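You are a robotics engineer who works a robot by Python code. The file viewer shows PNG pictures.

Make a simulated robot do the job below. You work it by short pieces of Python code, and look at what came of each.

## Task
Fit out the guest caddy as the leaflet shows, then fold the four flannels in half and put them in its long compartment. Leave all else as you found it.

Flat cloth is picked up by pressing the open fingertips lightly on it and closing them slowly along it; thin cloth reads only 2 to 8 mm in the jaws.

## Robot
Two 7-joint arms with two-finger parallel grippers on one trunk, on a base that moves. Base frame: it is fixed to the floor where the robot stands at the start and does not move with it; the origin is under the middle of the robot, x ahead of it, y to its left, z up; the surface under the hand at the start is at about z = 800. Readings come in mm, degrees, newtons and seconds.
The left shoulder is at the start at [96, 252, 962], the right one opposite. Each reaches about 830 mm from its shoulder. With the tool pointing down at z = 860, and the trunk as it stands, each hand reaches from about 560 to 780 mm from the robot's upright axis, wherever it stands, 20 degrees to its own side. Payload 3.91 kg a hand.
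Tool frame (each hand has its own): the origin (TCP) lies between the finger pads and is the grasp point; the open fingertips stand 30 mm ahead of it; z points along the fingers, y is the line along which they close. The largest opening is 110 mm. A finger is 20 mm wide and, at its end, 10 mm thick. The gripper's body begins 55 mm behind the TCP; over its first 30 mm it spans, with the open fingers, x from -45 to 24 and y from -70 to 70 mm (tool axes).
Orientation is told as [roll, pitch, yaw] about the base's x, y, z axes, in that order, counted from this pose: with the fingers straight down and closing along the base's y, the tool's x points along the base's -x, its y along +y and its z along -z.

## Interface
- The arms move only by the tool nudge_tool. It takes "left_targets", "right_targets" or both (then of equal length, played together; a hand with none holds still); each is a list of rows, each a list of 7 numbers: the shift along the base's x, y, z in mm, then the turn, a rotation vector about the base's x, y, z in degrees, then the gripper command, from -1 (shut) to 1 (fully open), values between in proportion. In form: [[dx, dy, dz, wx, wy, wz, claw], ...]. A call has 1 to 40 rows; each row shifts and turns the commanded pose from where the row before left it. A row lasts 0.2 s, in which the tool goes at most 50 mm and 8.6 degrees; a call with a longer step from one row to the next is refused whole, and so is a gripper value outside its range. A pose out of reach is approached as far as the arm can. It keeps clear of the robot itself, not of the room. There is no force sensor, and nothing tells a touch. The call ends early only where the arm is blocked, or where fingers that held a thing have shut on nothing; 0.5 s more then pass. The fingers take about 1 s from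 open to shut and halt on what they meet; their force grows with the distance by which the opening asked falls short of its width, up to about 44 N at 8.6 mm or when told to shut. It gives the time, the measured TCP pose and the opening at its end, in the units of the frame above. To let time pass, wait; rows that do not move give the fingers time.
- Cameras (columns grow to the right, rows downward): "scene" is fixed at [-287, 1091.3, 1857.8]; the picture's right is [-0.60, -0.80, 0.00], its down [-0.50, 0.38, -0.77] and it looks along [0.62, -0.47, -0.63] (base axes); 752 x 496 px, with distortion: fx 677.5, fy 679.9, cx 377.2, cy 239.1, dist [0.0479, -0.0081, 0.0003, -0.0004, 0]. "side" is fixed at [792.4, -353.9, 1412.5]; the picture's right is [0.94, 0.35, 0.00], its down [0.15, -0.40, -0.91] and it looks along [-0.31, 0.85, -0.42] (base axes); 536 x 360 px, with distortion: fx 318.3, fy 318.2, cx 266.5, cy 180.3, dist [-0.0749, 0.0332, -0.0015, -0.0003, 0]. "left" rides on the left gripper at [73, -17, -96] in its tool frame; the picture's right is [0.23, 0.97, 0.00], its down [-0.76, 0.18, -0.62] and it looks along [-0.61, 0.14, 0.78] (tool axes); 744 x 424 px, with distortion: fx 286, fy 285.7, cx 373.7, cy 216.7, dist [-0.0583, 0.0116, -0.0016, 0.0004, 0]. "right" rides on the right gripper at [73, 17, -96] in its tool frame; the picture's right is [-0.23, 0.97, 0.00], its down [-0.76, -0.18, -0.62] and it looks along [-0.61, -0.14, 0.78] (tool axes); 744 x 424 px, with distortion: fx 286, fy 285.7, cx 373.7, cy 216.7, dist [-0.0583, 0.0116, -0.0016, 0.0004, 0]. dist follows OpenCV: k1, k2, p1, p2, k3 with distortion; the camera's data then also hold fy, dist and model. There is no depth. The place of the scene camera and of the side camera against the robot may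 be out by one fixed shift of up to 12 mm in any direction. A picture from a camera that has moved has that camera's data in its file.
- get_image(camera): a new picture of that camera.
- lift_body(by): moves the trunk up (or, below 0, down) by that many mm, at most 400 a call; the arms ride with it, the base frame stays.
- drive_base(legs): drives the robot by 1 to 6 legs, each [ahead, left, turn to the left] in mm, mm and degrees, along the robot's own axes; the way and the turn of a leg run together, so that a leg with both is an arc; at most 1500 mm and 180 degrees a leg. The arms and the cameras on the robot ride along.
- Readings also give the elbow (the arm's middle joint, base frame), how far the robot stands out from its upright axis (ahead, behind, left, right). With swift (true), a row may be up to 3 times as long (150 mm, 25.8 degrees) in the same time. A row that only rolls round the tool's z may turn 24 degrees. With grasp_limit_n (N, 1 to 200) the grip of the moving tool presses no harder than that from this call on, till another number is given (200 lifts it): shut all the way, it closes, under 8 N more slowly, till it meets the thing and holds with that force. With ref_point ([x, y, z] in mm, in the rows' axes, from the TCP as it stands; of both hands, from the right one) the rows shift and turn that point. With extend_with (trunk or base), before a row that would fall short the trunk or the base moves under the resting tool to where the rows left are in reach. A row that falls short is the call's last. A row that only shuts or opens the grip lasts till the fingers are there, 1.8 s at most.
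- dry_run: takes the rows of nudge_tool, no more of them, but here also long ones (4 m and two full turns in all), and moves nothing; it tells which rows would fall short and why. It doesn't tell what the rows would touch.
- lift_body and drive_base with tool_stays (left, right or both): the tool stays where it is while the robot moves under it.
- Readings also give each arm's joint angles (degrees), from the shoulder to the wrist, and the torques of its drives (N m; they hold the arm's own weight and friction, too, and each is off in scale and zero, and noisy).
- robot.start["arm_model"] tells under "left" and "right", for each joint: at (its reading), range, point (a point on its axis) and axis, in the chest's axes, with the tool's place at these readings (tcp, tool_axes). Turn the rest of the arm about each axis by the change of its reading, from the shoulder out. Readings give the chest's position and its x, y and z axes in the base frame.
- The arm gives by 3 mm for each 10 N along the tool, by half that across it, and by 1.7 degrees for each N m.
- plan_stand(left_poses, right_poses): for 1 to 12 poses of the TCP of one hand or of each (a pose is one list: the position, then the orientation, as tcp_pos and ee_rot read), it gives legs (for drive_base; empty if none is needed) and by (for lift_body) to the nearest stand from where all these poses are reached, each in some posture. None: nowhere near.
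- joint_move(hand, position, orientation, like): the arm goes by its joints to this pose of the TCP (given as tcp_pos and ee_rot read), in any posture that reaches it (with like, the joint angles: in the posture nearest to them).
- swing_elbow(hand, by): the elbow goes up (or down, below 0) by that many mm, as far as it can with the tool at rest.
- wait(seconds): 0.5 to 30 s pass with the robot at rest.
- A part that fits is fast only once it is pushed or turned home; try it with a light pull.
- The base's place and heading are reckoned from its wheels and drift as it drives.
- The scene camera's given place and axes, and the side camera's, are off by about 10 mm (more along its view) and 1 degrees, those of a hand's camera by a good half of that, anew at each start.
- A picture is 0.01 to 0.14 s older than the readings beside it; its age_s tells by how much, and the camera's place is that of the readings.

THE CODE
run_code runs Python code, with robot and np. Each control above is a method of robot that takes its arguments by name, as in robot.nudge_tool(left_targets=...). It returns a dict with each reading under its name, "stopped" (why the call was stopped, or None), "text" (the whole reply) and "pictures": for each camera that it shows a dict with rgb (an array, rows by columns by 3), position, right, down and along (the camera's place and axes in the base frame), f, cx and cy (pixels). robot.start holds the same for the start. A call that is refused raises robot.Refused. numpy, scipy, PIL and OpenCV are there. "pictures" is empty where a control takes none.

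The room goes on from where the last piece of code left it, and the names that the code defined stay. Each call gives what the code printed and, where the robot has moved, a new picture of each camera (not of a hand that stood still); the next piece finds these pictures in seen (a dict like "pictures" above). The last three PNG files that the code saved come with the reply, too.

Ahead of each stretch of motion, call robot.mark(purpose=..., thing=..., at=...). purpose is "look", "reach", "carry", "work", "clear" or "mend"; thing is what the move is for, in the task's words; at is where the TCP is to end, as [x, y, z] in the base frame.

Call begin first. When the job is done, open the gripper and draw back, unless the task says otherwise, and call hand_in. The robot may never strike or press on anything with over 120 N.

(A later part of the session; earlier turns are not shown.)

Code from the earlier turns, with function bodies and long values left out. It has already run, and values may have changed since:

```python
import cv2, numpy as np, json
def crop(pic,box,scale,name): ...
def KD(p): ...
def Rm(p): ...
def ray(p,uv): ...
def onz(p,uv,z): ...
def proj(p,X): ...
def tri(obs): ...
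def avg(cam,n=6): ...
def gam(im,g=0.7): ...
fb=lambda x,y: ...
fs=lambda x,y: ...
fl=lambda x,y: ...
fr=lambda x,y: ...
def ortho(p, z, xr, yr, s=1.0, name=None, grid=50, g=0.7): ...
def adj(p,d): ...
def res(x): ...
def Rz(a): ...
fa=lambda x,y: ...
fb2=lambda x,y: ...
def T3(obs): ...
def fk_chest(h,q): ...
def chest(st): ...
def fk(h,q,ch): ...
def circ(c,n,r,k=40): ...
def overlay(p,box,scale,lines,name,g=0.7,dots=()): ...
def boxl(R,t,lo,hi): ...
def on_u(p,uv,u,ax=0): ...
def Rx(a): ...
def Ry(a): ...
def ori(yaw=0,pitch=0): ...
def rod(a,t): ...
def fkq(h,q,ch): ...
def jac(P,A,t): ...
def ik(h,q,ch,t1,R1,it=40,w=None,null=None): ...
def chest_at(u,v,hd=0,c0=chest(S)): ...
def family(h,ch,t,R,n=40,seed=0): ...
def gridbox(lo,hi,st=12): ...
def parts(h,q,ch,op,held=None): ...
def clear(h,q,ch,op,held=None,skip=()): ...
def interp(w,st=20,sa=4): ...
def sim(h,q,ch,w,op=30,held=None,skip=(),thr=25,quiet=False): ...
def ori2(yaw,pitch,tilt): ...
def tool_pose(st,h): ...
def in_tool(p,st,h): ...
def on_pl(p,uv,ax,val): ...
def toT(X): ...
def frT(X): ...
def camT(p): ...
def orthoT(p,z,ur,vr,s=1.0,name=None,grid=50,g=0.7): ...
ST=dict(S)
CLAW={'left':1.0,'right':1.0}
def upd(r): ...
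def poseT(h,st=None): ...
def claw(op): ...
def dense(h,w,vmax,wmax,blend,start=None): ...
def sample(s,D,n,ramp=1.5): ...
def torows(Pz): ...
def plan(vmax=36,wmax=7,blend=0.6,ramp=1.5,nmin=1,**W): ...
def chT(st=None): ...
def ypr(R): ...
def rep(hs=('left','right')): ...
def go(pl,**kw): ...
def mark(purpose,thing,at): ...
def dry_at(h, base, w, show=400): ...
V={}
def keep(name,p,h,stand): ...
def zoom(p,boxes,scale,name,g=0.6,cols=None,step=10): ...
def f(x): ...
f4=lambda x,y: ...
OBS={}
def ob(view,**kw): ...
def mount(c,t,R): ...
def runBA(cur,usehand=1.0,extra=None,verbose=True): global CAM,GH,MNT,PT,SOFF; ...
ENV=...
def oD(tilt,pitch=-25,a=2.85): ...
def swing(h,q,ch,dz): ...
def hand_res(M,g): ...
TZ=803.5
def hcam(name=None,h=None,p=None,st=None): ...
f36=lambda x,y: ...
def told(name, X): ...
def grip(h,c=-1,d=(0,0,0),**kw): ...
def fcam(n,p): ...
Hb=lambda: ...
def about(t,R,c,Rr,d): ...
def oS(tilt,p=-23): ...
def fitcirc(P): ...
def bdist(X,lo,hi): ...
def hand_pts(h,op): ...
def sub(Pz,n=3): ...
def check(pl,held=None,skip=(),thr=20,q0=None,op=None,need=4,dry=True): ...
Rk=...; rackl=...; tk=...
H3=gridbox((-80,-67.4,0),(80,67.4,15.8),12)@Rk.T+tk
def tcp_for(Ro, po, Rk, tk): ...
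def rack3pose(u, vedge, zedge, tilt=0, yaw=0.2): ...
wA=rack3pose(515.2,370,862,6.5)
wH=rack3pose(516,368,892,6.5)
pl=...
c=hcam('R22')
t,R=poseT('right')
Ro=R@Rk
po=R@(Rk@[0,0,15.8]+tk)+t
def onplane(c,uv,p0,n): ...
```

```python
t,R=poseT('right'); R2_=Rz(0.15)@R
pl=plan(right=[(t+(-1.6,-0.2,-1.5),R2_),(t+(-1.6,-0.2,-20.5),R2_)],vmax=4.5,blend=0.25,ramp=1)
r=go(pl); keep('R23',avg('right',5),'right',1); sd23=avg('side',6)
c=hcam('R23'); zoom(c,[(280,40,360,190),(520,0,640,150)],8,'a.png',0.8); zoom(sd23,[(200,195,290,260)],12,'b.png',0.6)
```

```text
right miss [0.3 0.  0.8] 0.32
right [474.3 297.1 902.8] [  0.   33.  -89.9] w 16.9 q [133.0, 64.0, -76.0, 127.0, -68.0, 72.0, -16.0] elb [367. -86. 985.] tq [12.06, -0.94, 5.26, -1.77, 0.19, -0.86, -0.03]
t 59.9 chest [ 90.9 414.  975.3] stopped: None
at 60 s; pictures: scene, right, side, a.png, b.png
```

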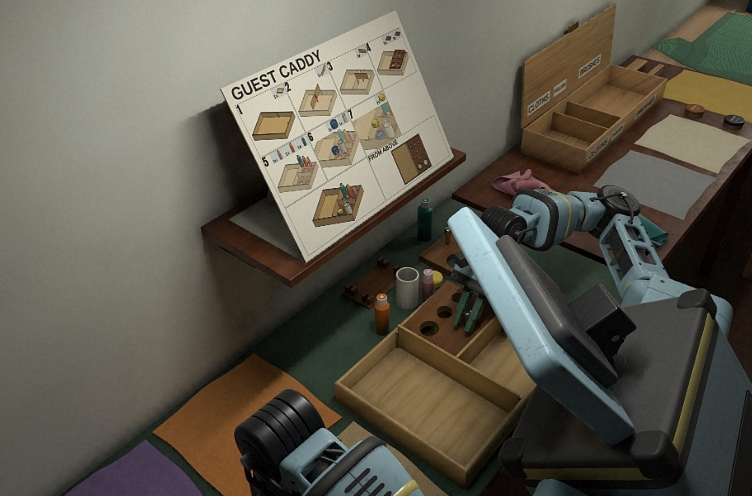

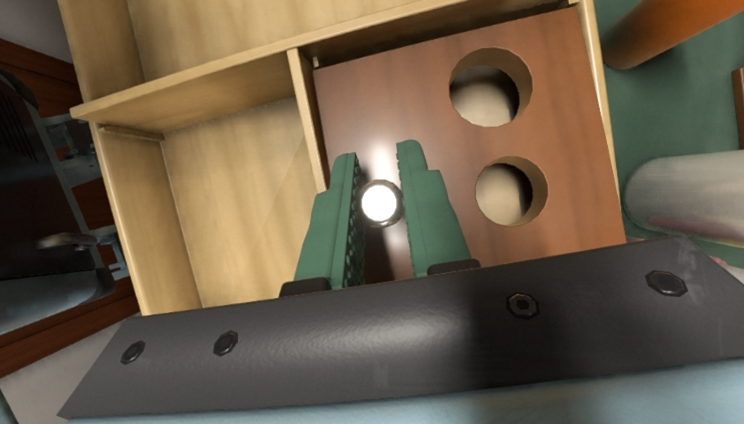

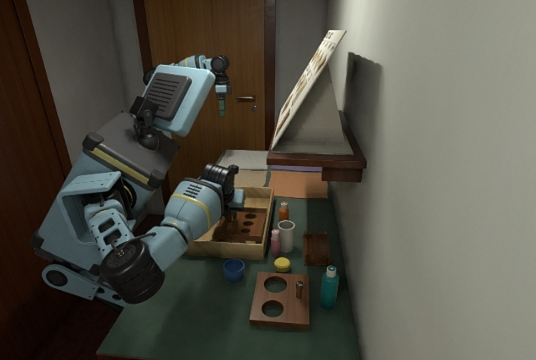

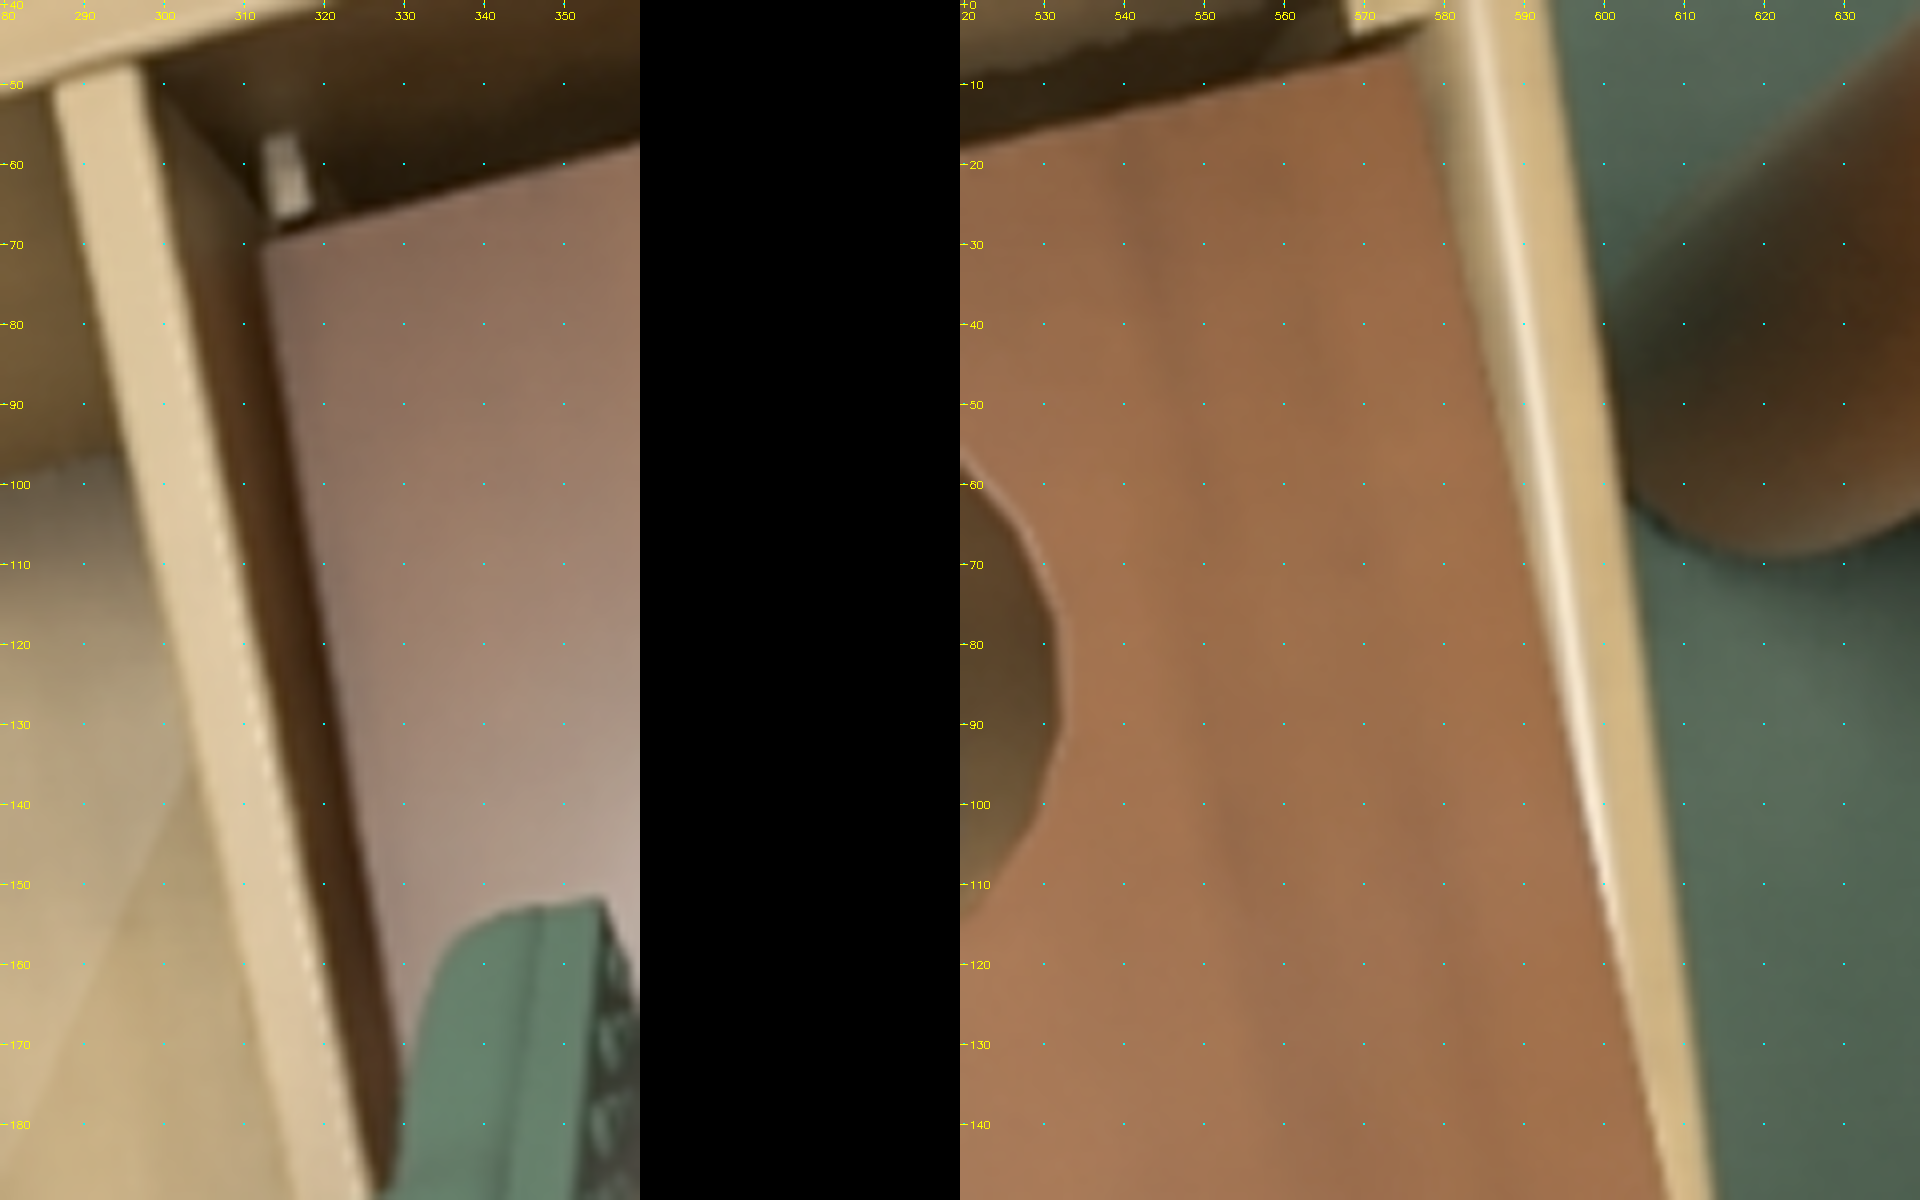

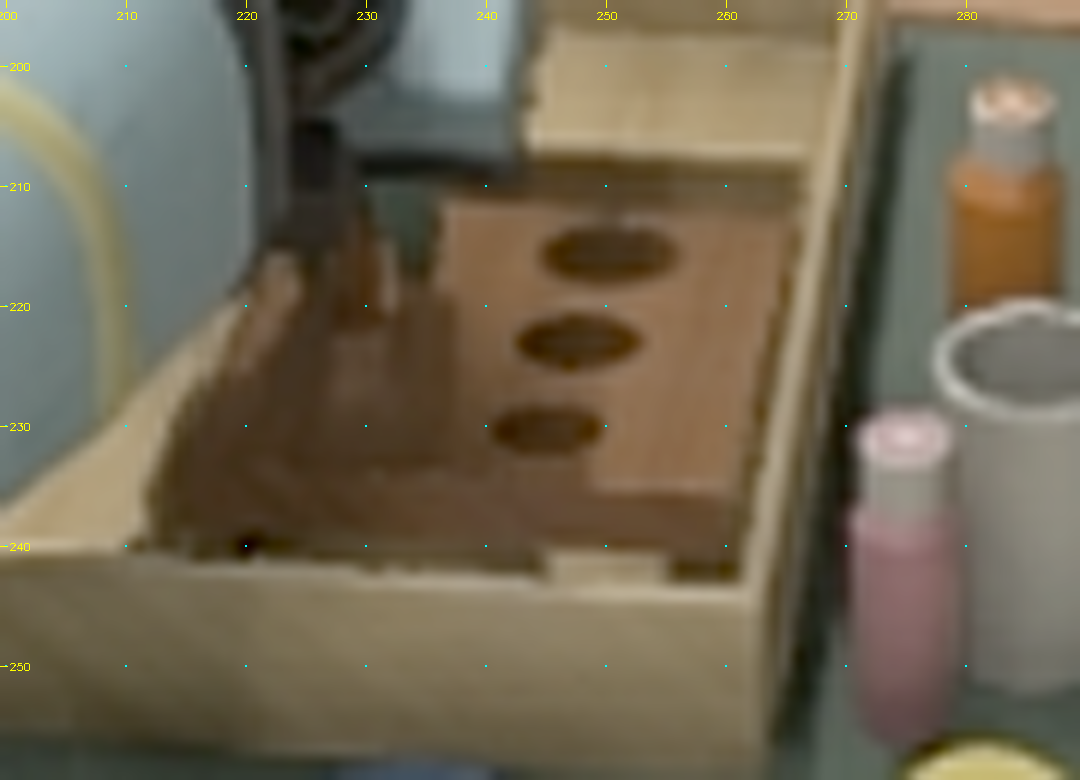

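```python
t,R=poseT('right'); cen=R@tk+t; print('centre',cen.round(1),'left bottom edge',(R@(Rk@[80,0,0]+tk)+t).round(1))
u0=cen[0]
pl=plan(right=[rack3pose(u0,373.0,850,3.2,0.3),rack3pose(u0,373.0,838,1.5,0.3)],vmax=4,wmax=1.3,blend=0.25,ramp=1)
r=go(pl); keep('R24',avg('right',5),'right',1); sd24=avg('side',6)
t,R=poseT('right'); overlay(hcam('R24'),(260,0,744,300),3,rackl(Rk,tk),'a.png',0.7); zoom(sd24,[(200,195,290,260)],12,'b.png',0.6)
```

```text
centre [513.7 290.6 851.4] left bottom edge [513.5 370.  841.9]
right miss [ 0.5 -0.9  0.1] 0.19
right [475.3 293.7 892.1] [ -0.   38.4 -89.6] w 16.9 q [128.0, 68.0, -75.0, 128.0, -67.0, 66.0, -21.0] elb [352. -98. 973.] tq [11.96, -1.32, 5.44, -1.52, 0.38, -0.79, -0.06]
t 62.0 chest [ 90.8 414.  975.3] stopped: None
at 62 s; pictures: scene, right, side, a.png, b.png
```

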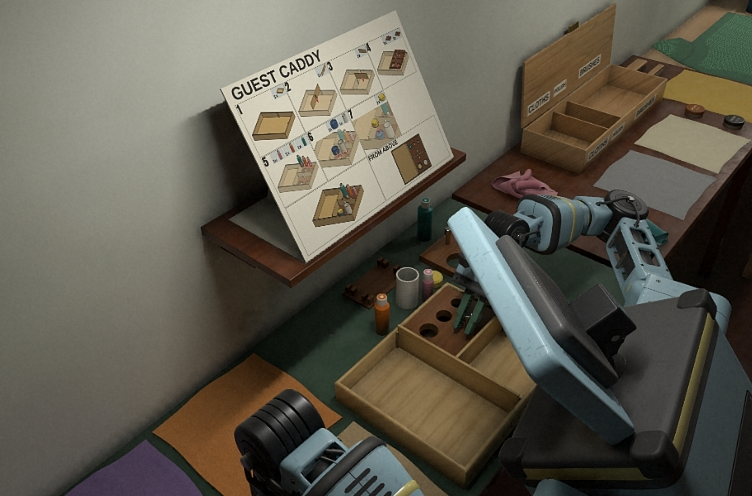

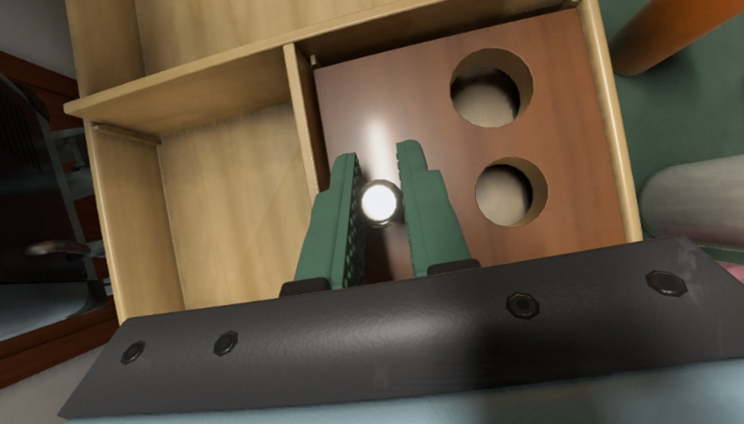

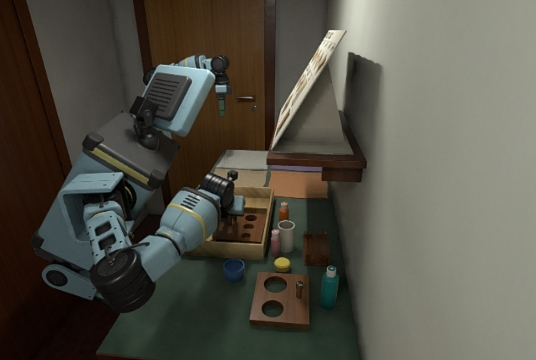

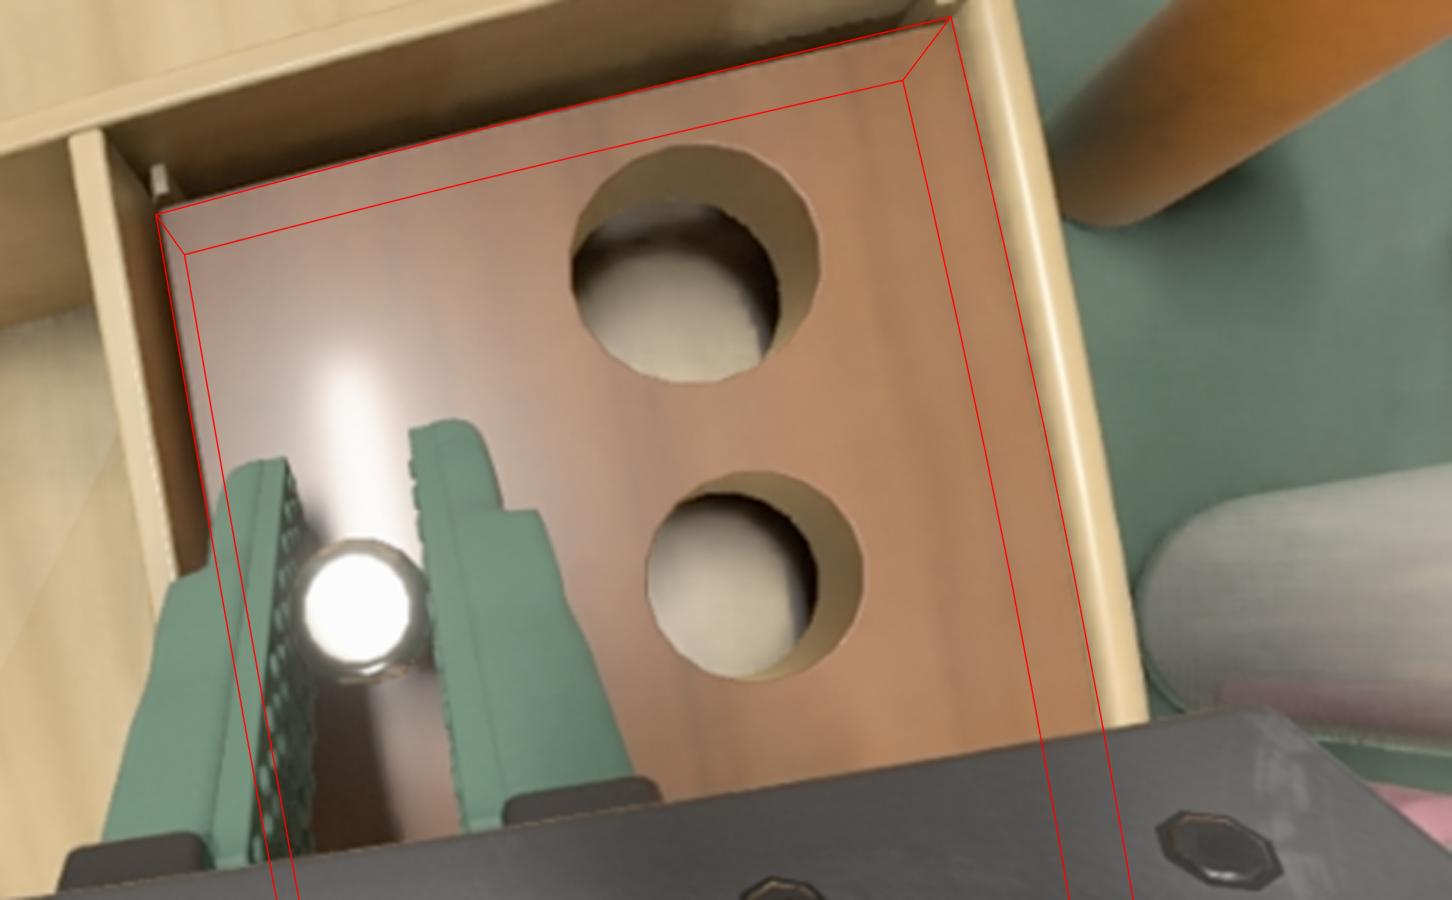

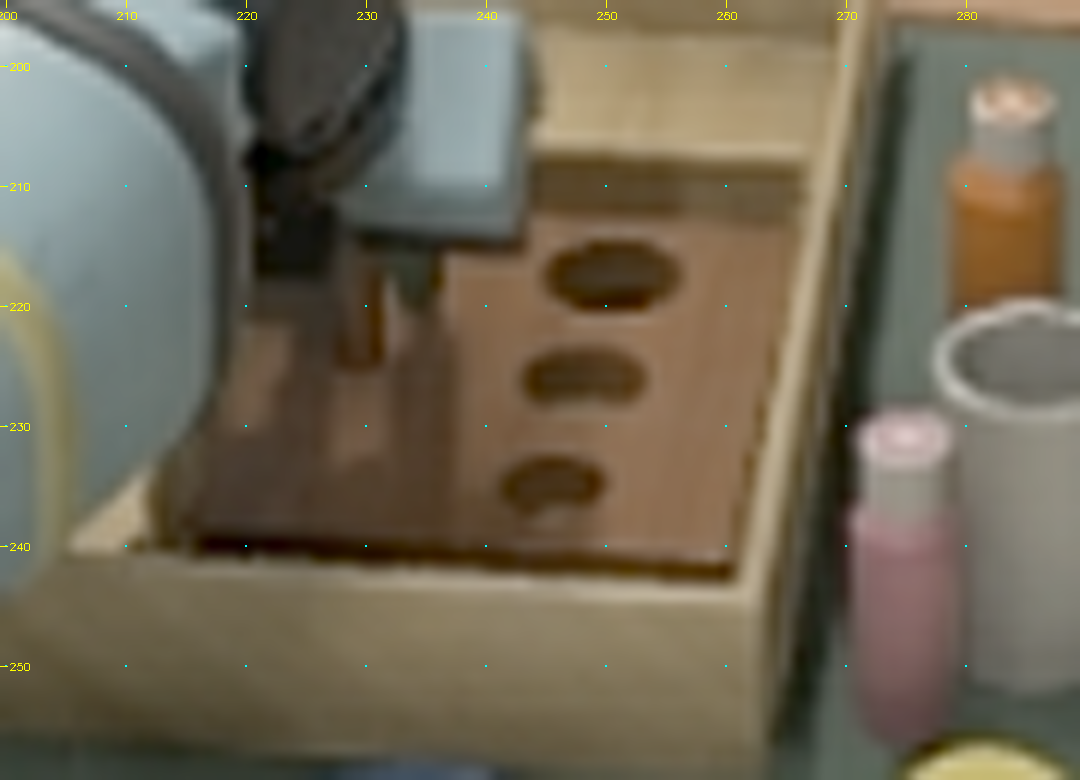

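```python
pl=plan(right=[rack3pose(u0-0.3,372.8,826,0.3,0.3),rack3pose(u0-0.3,372.8,809,0,0.3)],vmax=7,wmax=2,blend=0.3,ramp=1.5)
if check(pl,op=17):
    r=go(pl); keep('R25',avg('right',5),'right',1); sd25=avg('side',6)
    overlay(hcam('R25'),(260,0,744,300),3,rackl(Rk,tk),'a.png',0.7); zoom(sd25,[(200,195,290,260)],12,'b.png',0.6)
```

```text
right 6 rows; q [124.  70. -77. 130. -70.  61. -23.] err0 elbz [972, 966, 961, 961] {'finger/shortIn': (5, 4.7), 'body/shortIn': (8, 6.0)}
dry: every row is in reach | clear
right miss [0.3 0.5 2.9] 0.56
right [474.8 293.6 863.8] [  0.2  40.3 -89.5] w 16.9 q [124.0, 70.0, -76.0, 130.0, -70.0, 61.0, -23.0] elb [ 343. -104.  961.] tq [7.87, 1.24, 2.9, -0.25, 0.11, 0.48, 0.01]
t 63.6 chest [ 90.5 414.6 975.4] stopped: None
at 64 s; pictures: scene, right, side, a.png, b.png
```

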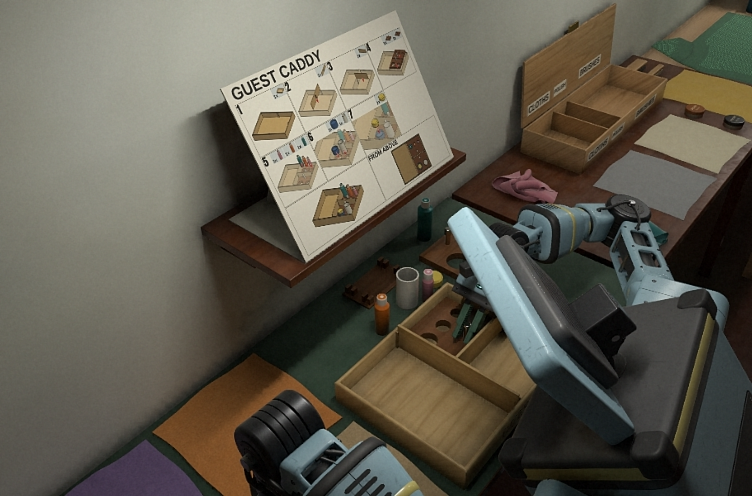

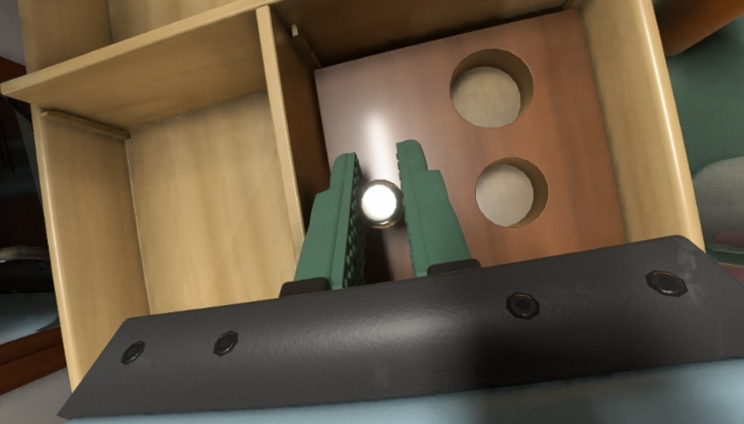

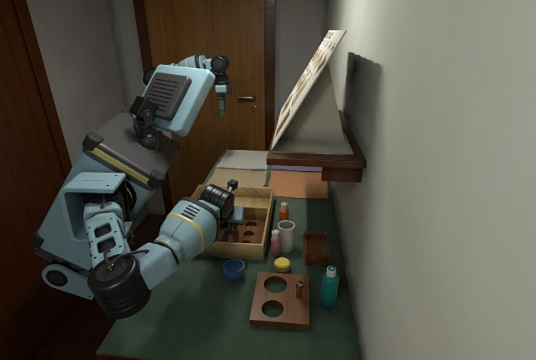

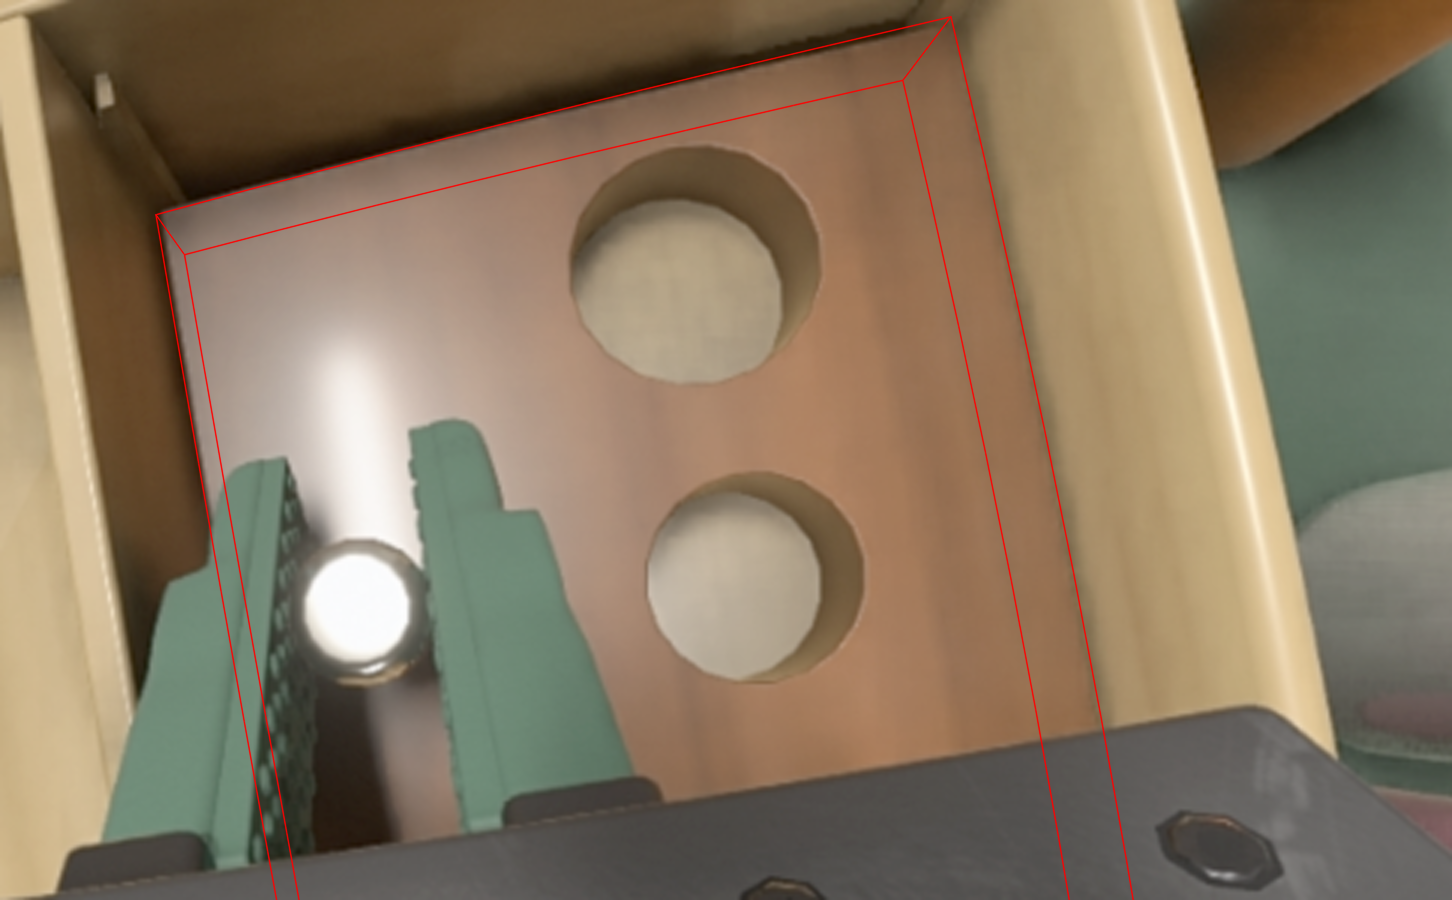

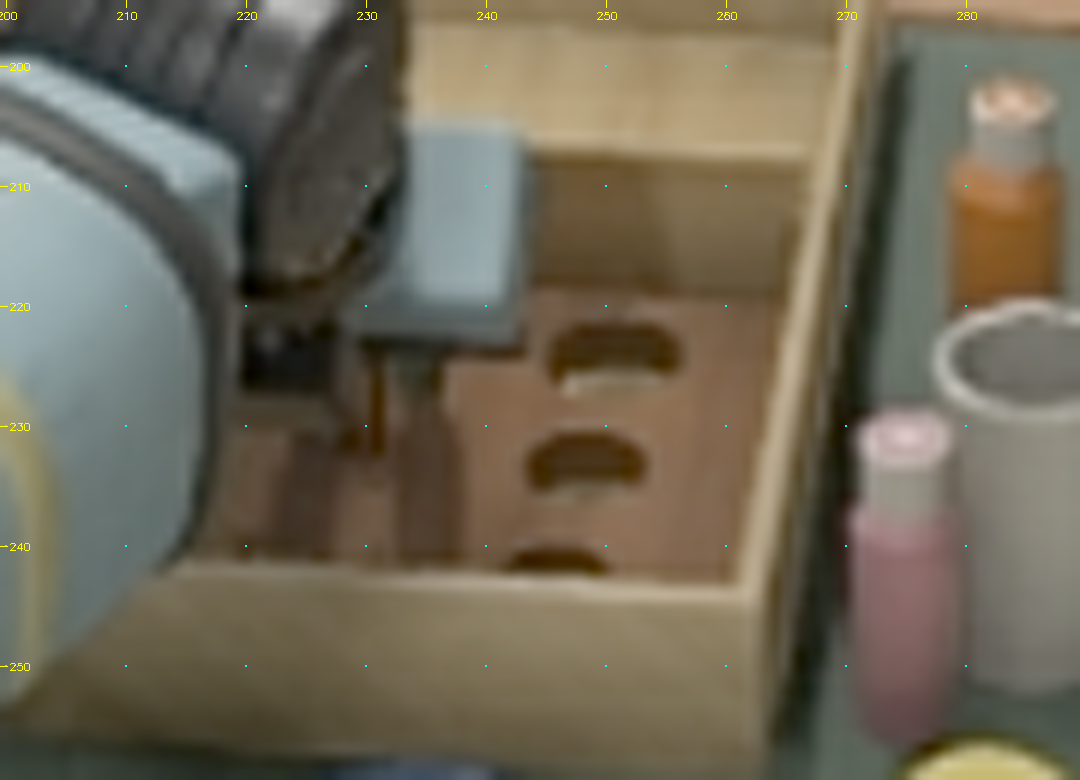

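```python
ENV['rack3']=((446,213,TZ),(581,373,828)); ENV['knob3']=((474.6,293.5,TZ),(8.8,872))
t,R=poseT('right')
def dry(h,w,show=300):
    t,R=poseT(h); Pz=[(t,R,CLAW[h])]+[(np.array(a[0],float),a[1],CLAW[h]) for a in w]
    return robot.dry_run(**{h+'_targets':torows(Pz)})['text'][:show]
for yaw,p in[(-90,-25),(-85,-22),(-80,-25),(-90,-15)]:
    w=[(t+(0,-20,55),R),((600,130,940),ori(yaw,p)),((695,50,900),ori(yaw,p)),((695,50,855),ori(yaw,p)),((680,50,935),ori(yaw,p)),((412,293,945),ori(yaw,p+6)),((412,293,900),ori(yaw,p+6)),((412,293,863),ori(yaw,p))]
    print(yaw,p,dry('right',w)); q=sim('right',np.array(ST['right_joint angles']),chT(),w,op=20,quiet=True); print(q.round(0),fkq('right',q,chT())[0][3].round(0))
```

```text
-90 -25 every row is in reach
[131.  65. -77. 140. -75.  74.  -4.] [364. -87. 980.]
-85 -22 every row is in reach
[131.  63. -77. 139. -73.  78.  -8.] [375. -78. 982.]
-80 -25 every row is in reach
[130.  64. -76. 138. -71.  76. -16.] [369. -83. 977.]
-90 -15 every row is in reach
[134.  58. -78. 138. -75.  84.   2.] [393. -59. 992.]
at 64 s; pictures: scene, side
```

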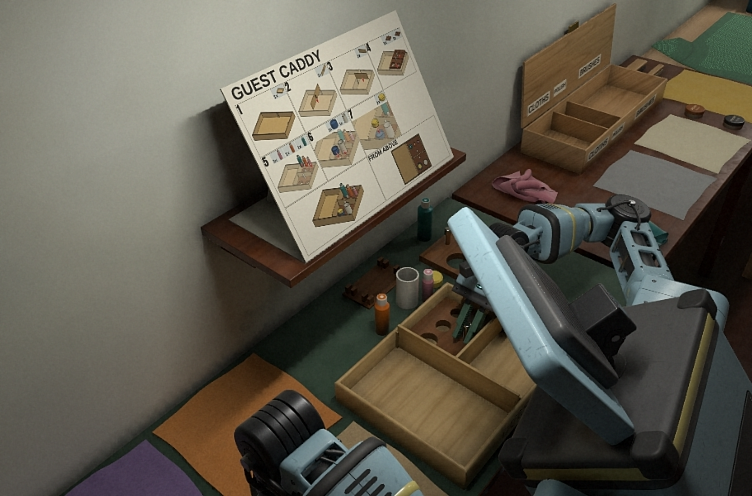

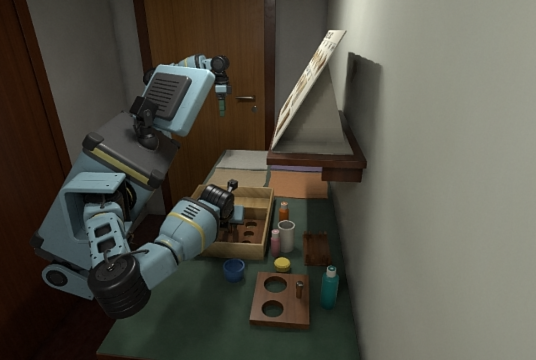

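```python
ENV['teal']=((766,49,TZ),(18,897)); ENV['tealcap']=((766,49,TZ),(11,917))
t,R=poseT('right'); R2p=ori(-90,-26)
w=[(t+(0,-22,45),R),((570,130,950),ori(-90,-30),30),((672,36,915),R2p,32)]
CLAW['right']=claw(23); pl=plan(right=w,vmax=34); ok=check(pl,need=2,skip=[('finger','knob3')]); CLAW['right']=-1
if ok:
    mark('clear','bottle rack',t+(0,-22,45))
    r=upd(robot.nudge_tool(right_targets=[[0,0,2.5,0,0,0,claw(20)],[0,0,0,0,0,0,claw(23)]])); CLAW['right']=claw(23); rep(['right'])
    t,R=poseT('right'); w[0]=(t+(0,-22,45),R)
    pl=plan(right=w,vmax=34,ramp=2); mark('reach','dish and tumbler rack',(695,44,867)); r=go(pl); keep('R26',avg('right',5),'right',1)
    zoom(V['R26']['p'],[(180,0,600,300)],4,'a.png',0.6,step=20)
```

```text
right 13 rows; q [133.  61. -75.  63. -71. 103. -72.] err0 elbz [960, 974, 981, 985, 987, 988] {'finger/knob2': (19, 13.0), 'finger/shortIn': (3, 0.0), 'finger/rack3': (6, 0.0), 'body/shortIn': (9, 0.0)}
dry: every row is in reach | clear
right [474.  293.5 863.1] [ -0.3  40.  -89.9] w 22.9 q [124.0, 70.0, -76.0, 130.0, -70.0, 61.0, -23.0] elb [ 344. -104.  961.] tq [11.1, -0.58, 4.84, -0.87, 0.35, -0.61, 0.0]
t 64.3 chest [ 90.9 414.2 975.3] stopped: None
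right miss [0.2 0.6 0. ] 0.09
right [672.2  36.6 915. ] [ -0.1  26.  -90.1] w 31.9 q [133.0, 61.0, -74.0, 63.0, -71.0, 103.0, -72.0] elb [381. -73. 988.] tq [15.04, -1.57, 4.33, 1.37, 0.4, -0.28, 0.06]
t 67.4 chest [ 90.9 414.2 974.8] stopped: None
at 67 s; pictures: scene, right, side, a.png
```

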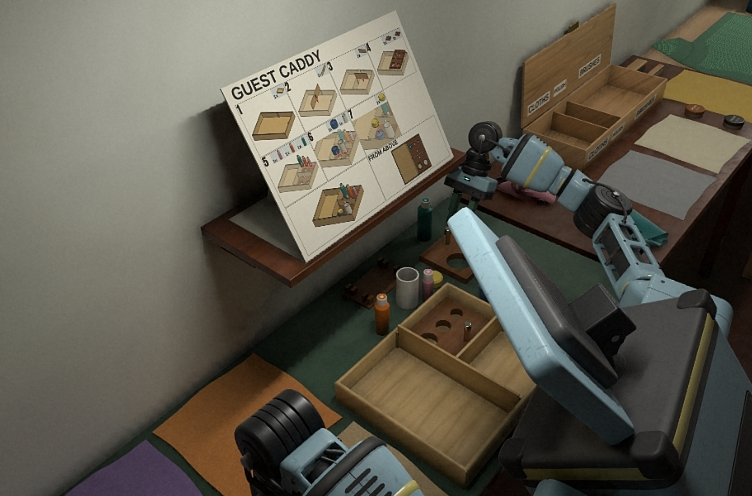

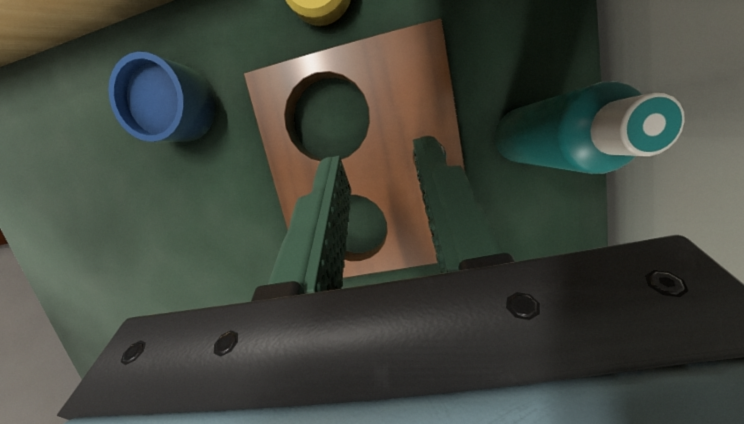

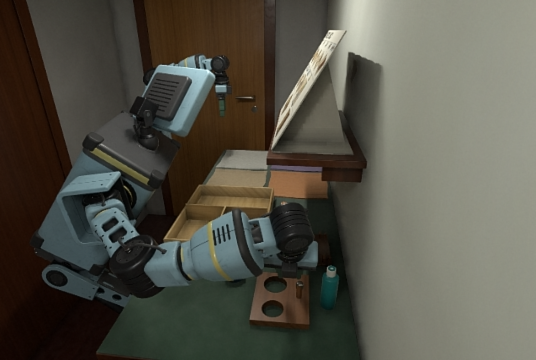

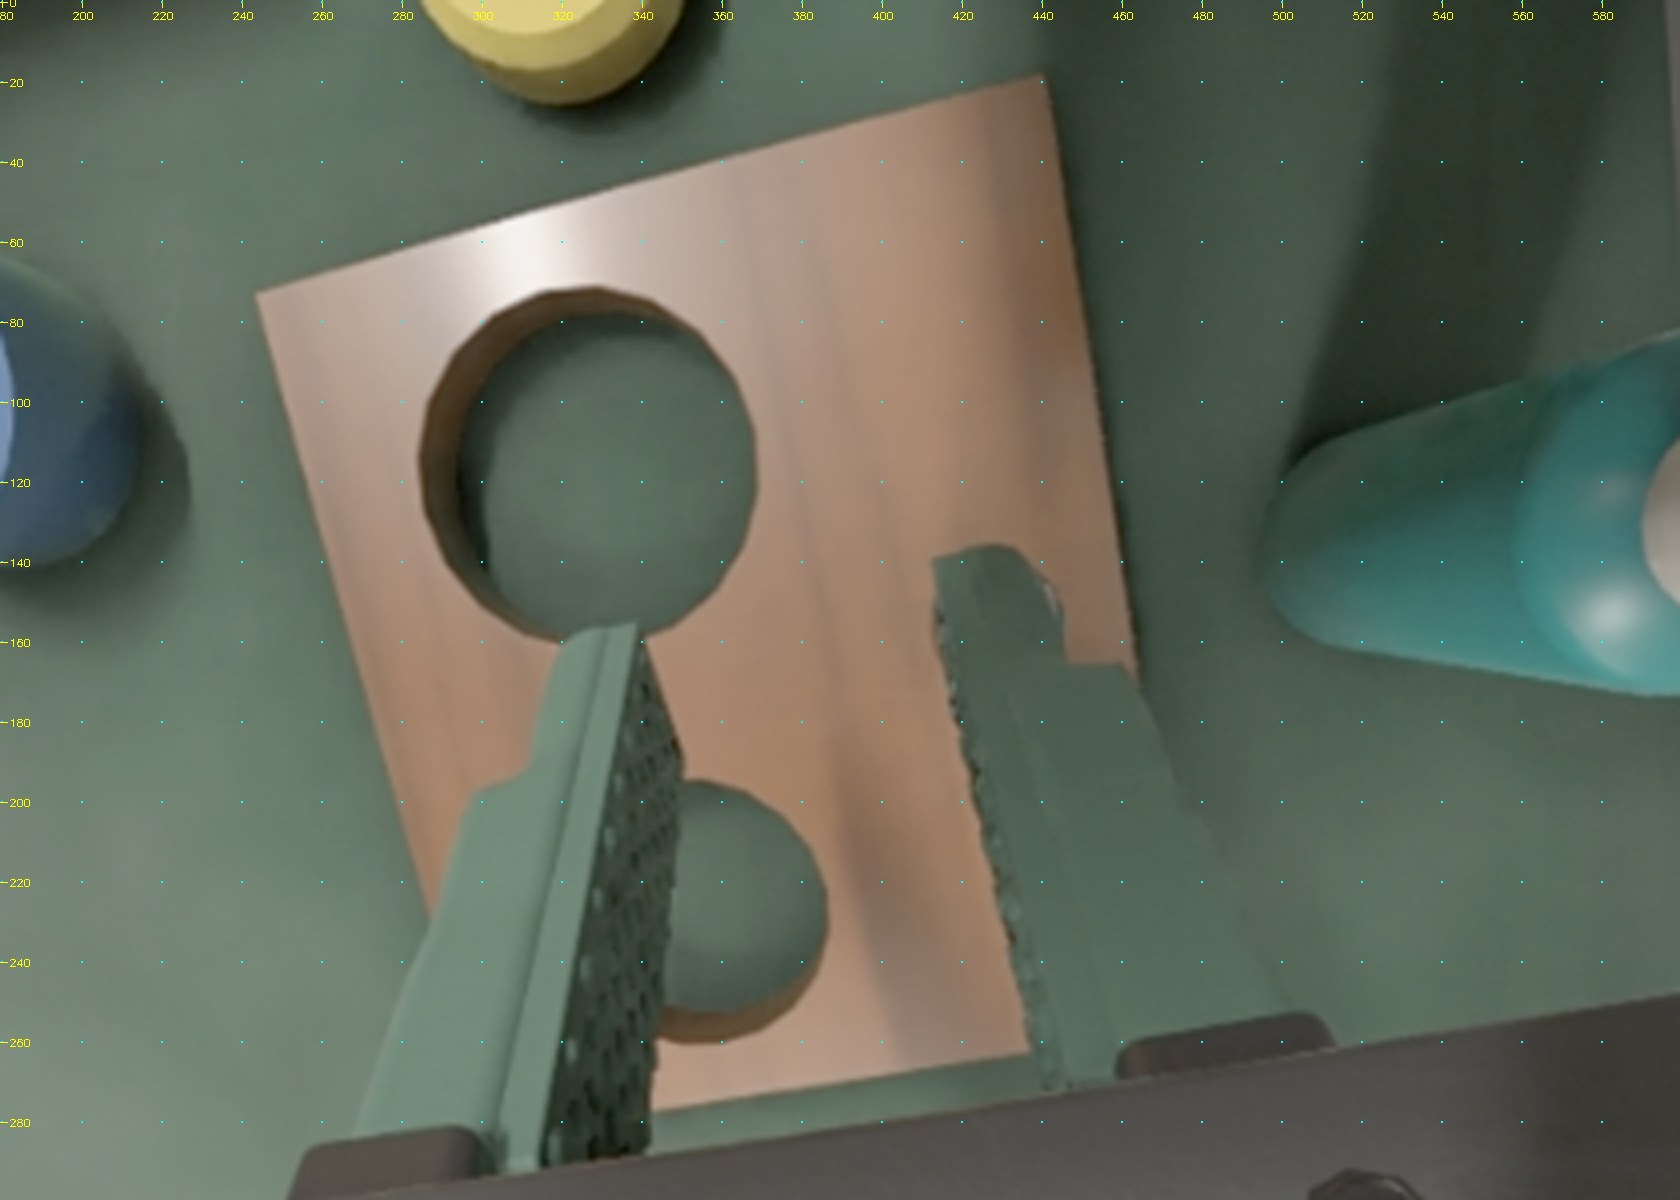

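```python
ob('R26',r2NL=(243,72.6),r2FL=(440.6,17.3),h2b=(326.5,115.5),teal=(653.5,124.3),dish=(144,96)); V['R26']['sig']=3
s=runBA(1,verbose=False); print(s.x[:12].round(2), s.x[37:37+48].reshape(-1,6).round(1)[-1])
for k in('r2NL','r2FL','r2NR','r2FR','h2b','h2s','k2','teal','dish','soap','pink','orange'):
    print(k,toT(PT[k]).round(1),told('R26',PT[k]).round(1),[round(float(np.linalg.norm(proj(CAM[v],PT[k])[0]-uv)),1) for v,uv in OBS[k].items()])
c=hcam('R26'); z=told('R26',PT['r2NL'])[2]
print(onz(c,[(243,72.6),(440.6,17.3),(287.5,229),(464,165),(343,277.3),(436.5,262.5)],z).round(1))
print('big',fitcirc(onz(c,[(328,71),(369,118),(284.3,115),(319,160),(345,157.5),(293,86),(360,89)],z)),'small',fitcirc(onz(c,[(353,194),(386.7,228),(355,260.3),(377,204.5),(378,250)],z)))
zoom(c,[(95,40,235,155),(490,70,700,185)],6,'a.png',0.6)
```

```text
[-6.43 -1.81  5.53  0.37  0.86  0.15 -9.49 -5.69  9.25 -0.25 -0.38  0.13] [-5.1 -1.  -1.1 -0.1 -0.1  0.1]
r2NL [582.1 129.2 819. ] [587.3 129.2 820.4] [1.3, 0.2, 0.5, 0.8, 1.2]
r2FL [716.9 129.4 819. ] [722.1 129.3 820.3] [0.4, 0.8, 0.6, 0.2]
r2NR [581.6 -31.4 818.8] [586.7 -31.3 819.8] [0.5, 0.8, 0.4]
r2FR [716.1 -31.2 818.8] [721.2 -31.3 819.7] [0.2, 0.4, 1.0]
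h2b [631.8  87.7 818.9] [637.   87.7 820.2] [0.5, 0.4, 1.3, 0.4]
h2s [630.4   6.  818.9] [635.5   6.  820. ] [0.3, 0.2, 0.2]
k2 [691.1  49.5 863.7] [696.3  49.3 864.8] [0.0, 0.0]
teal [762.6  46.8 915.4] [767.9  46.4 916.4] [1.0, 0.6, 0.2, 0.6, 0.2]
dish [515.8 126.5 836.8] [521.  126.6 838.3] [1.2, 0.5, 0.3, 0.2, 0.2]
soap [643.8 170.9 820.7] [649.  170.9 822.2] [2.2, 0.2, 0.2, 0.2]
pink [621.1 227.2 886.8] [626.5 227.  888.5] [1.1, 0.3, 1.0, 0.1, 0.2]
orange [638.5 364.3 902.6] [644.1 364.1 904.6] [0.4, 0.2, 0.8, 0.4]
[[586.5 129.  820.4]
 [722.1 129.4 820.4]
 [587.7  14.9 820.4]
 [722.4  36.  820.4]
 [620.8 -30.7 820.4]
 [693.  -30.6 820.4]]
big (array([636.5,  86.9]), 29.8) small (array([637. ,   6.8]), 25.4)
at 67 s; pictures: none, as the robot has not moved
```

```python
ENV.update({'teal':((768,46.5,TZ),(18,897)),'tealcap':((768,46.5,TZ),(11.5,917)),'knob2':((695.3,49.3,TZ),(8.8,864.5)),'rack2':((586.8,-30.7,TZ),(722.1,129.2,820.4)),'soap':((649,171,TZ),(22,822)),'dish':((521,126.6,TZ),(30,839))})
g2=np.array((695.3,49.3,856))-14*R2p[:,2]
pl=plan(right=[(g2+(-3,-8,34),R2p,34),(g2+(0,-4,16),R2p,34),(g2,R2p,31)],vmax=16,blend=0.4)
if check(pl):
    r=go(pl); keep('R27',avg('right',4),'right',1)
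    c=hcam('R27'); overlay(c,(140,0,744,300),2.6,boxl(np.eye(3),(0,0,0),(586.8,-30.7,804.6),(722.1,129.2,820.4))+[circ((695.3,49.3,862),(0,0,1),8.8)],'d.png',0.6)
    zoom(V['R26']['p'],[(95,40,235,155),(490,70,700,185)],5,'e.png',0.6)
```

```text
right 6 rows; q [129.  58. -76.  58. -72.  98. -76.] err0 elbz [988, 984, 973, 973] {'finger/rack2': (16, 6.0), 'finger/knob2': (6, 3.3), 'body/tealcap': (12, 6.0)}
dry: every row is in reach | clear
right miss [-0.  -0.2  0.3] 0.4
right [695.3  42.9 868.9] [  0.3  25.7 -89.9] w 31.9 q [129.0, 58.0, -77.0, 59.0, -71.0, 97.0, -76.0] elb [393. -60. 976.] tq [15.13, -0.5, 4.31, 0.7, 0.59, -0.08, 0.01]
t 69.2 chest [ 90.7 414.1 976.1] stopped: None
at 69 s; pictures: scene, right, side, d.png
```

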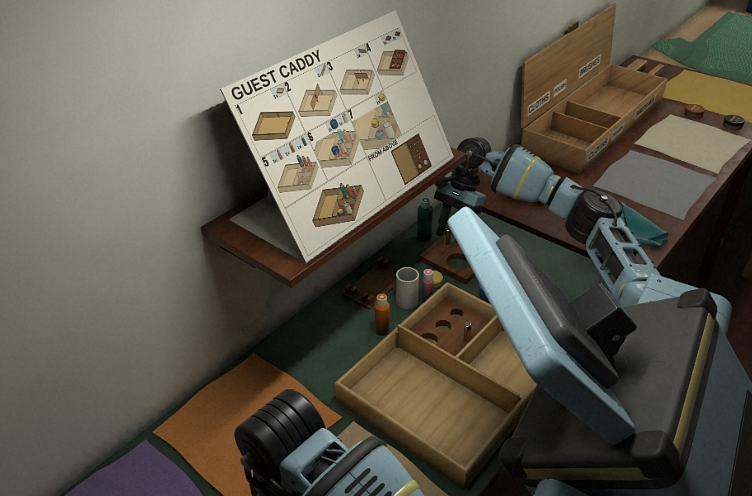

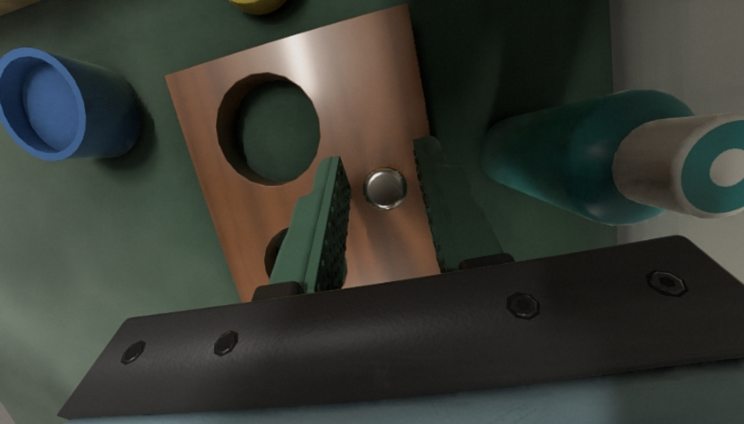

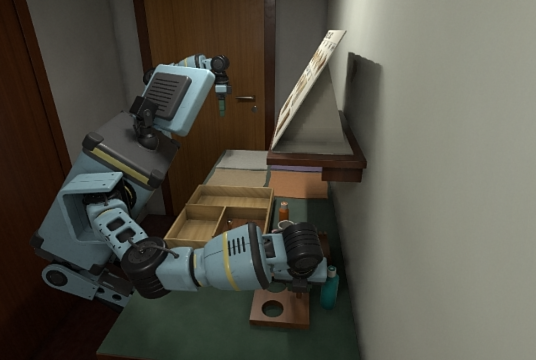

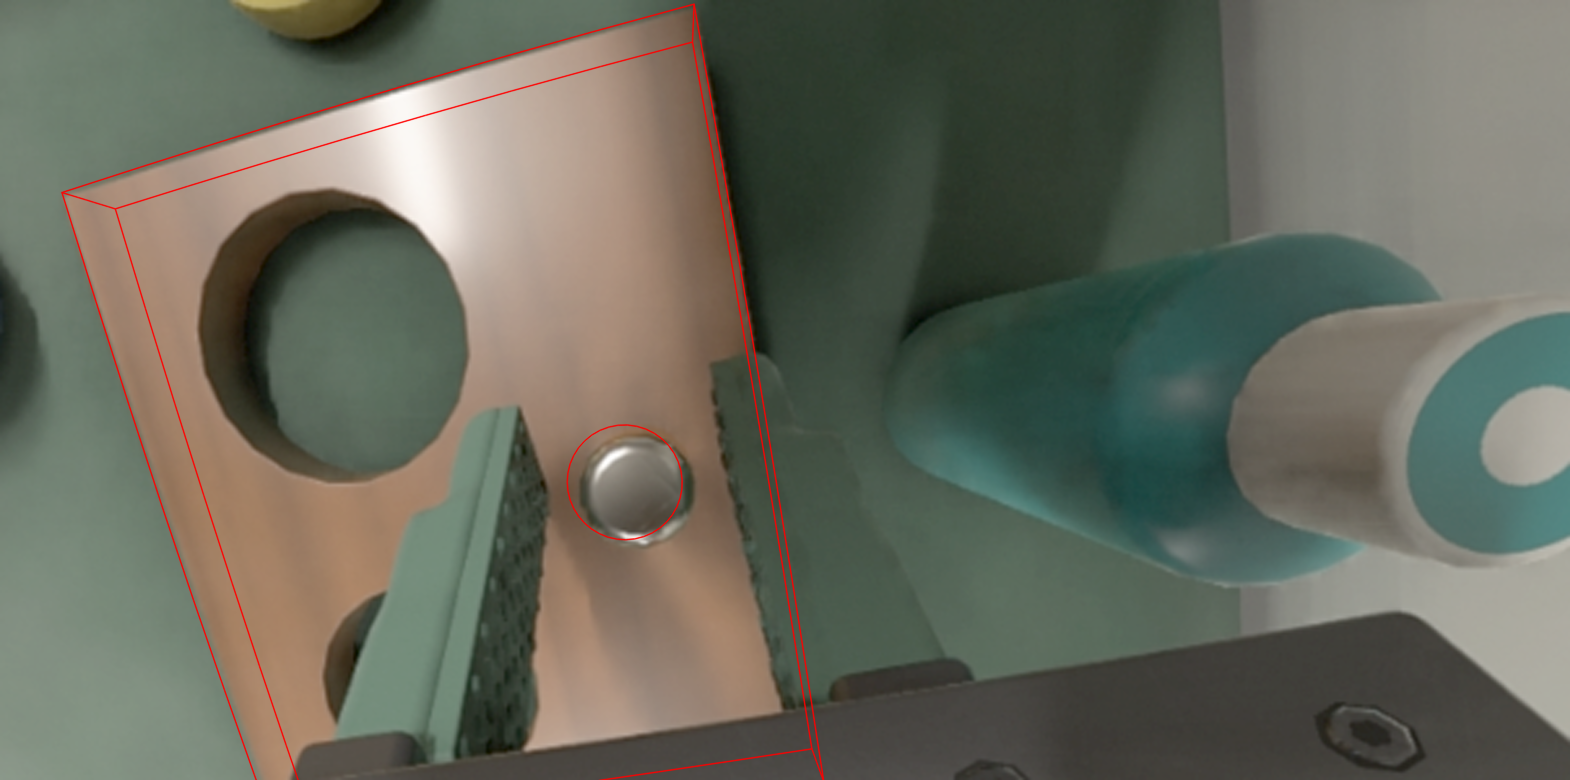

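```python
r=grip('right',d=(1.5,-0.5,0)); keep('R28',avg('right',5),'right',1)
tg,Rg=poseT('right'); c=hcam('R28'); zoom(c,[(150,60,200,100),(385,0,435,40)],12,'a.png',0.7)
Rk2=Rg.T@Rz(0.0); tk2=Rg.T@(np.array((654.6,49.0,804.6))-tg)
def rack2l(): 
    t,R=poseT('right'); return boxl(R@Rk2,R@tk2+t,(-67.4,-80,0),(67.4,80,15.8))
overlay(c,(140,0,500,300),4,rack2l(),'b.png',0.6)
```

```text
right [697.   42.4 868.4] [  0.2  25.7 -90. ] w 16.9 q [129.0, 58.0, -77.0, 58.0, -72.0, 97.0, -76.0] elb [395. -59. 976.] tq [15.79, -1.76, 4.41, 0.79, 0.58, -0.04, -0.02]
t 69.9 chest [ 90.8 414.  976. ] stopped: None
at 70 s; pictures: scene, right, side, a.png, b.png
```

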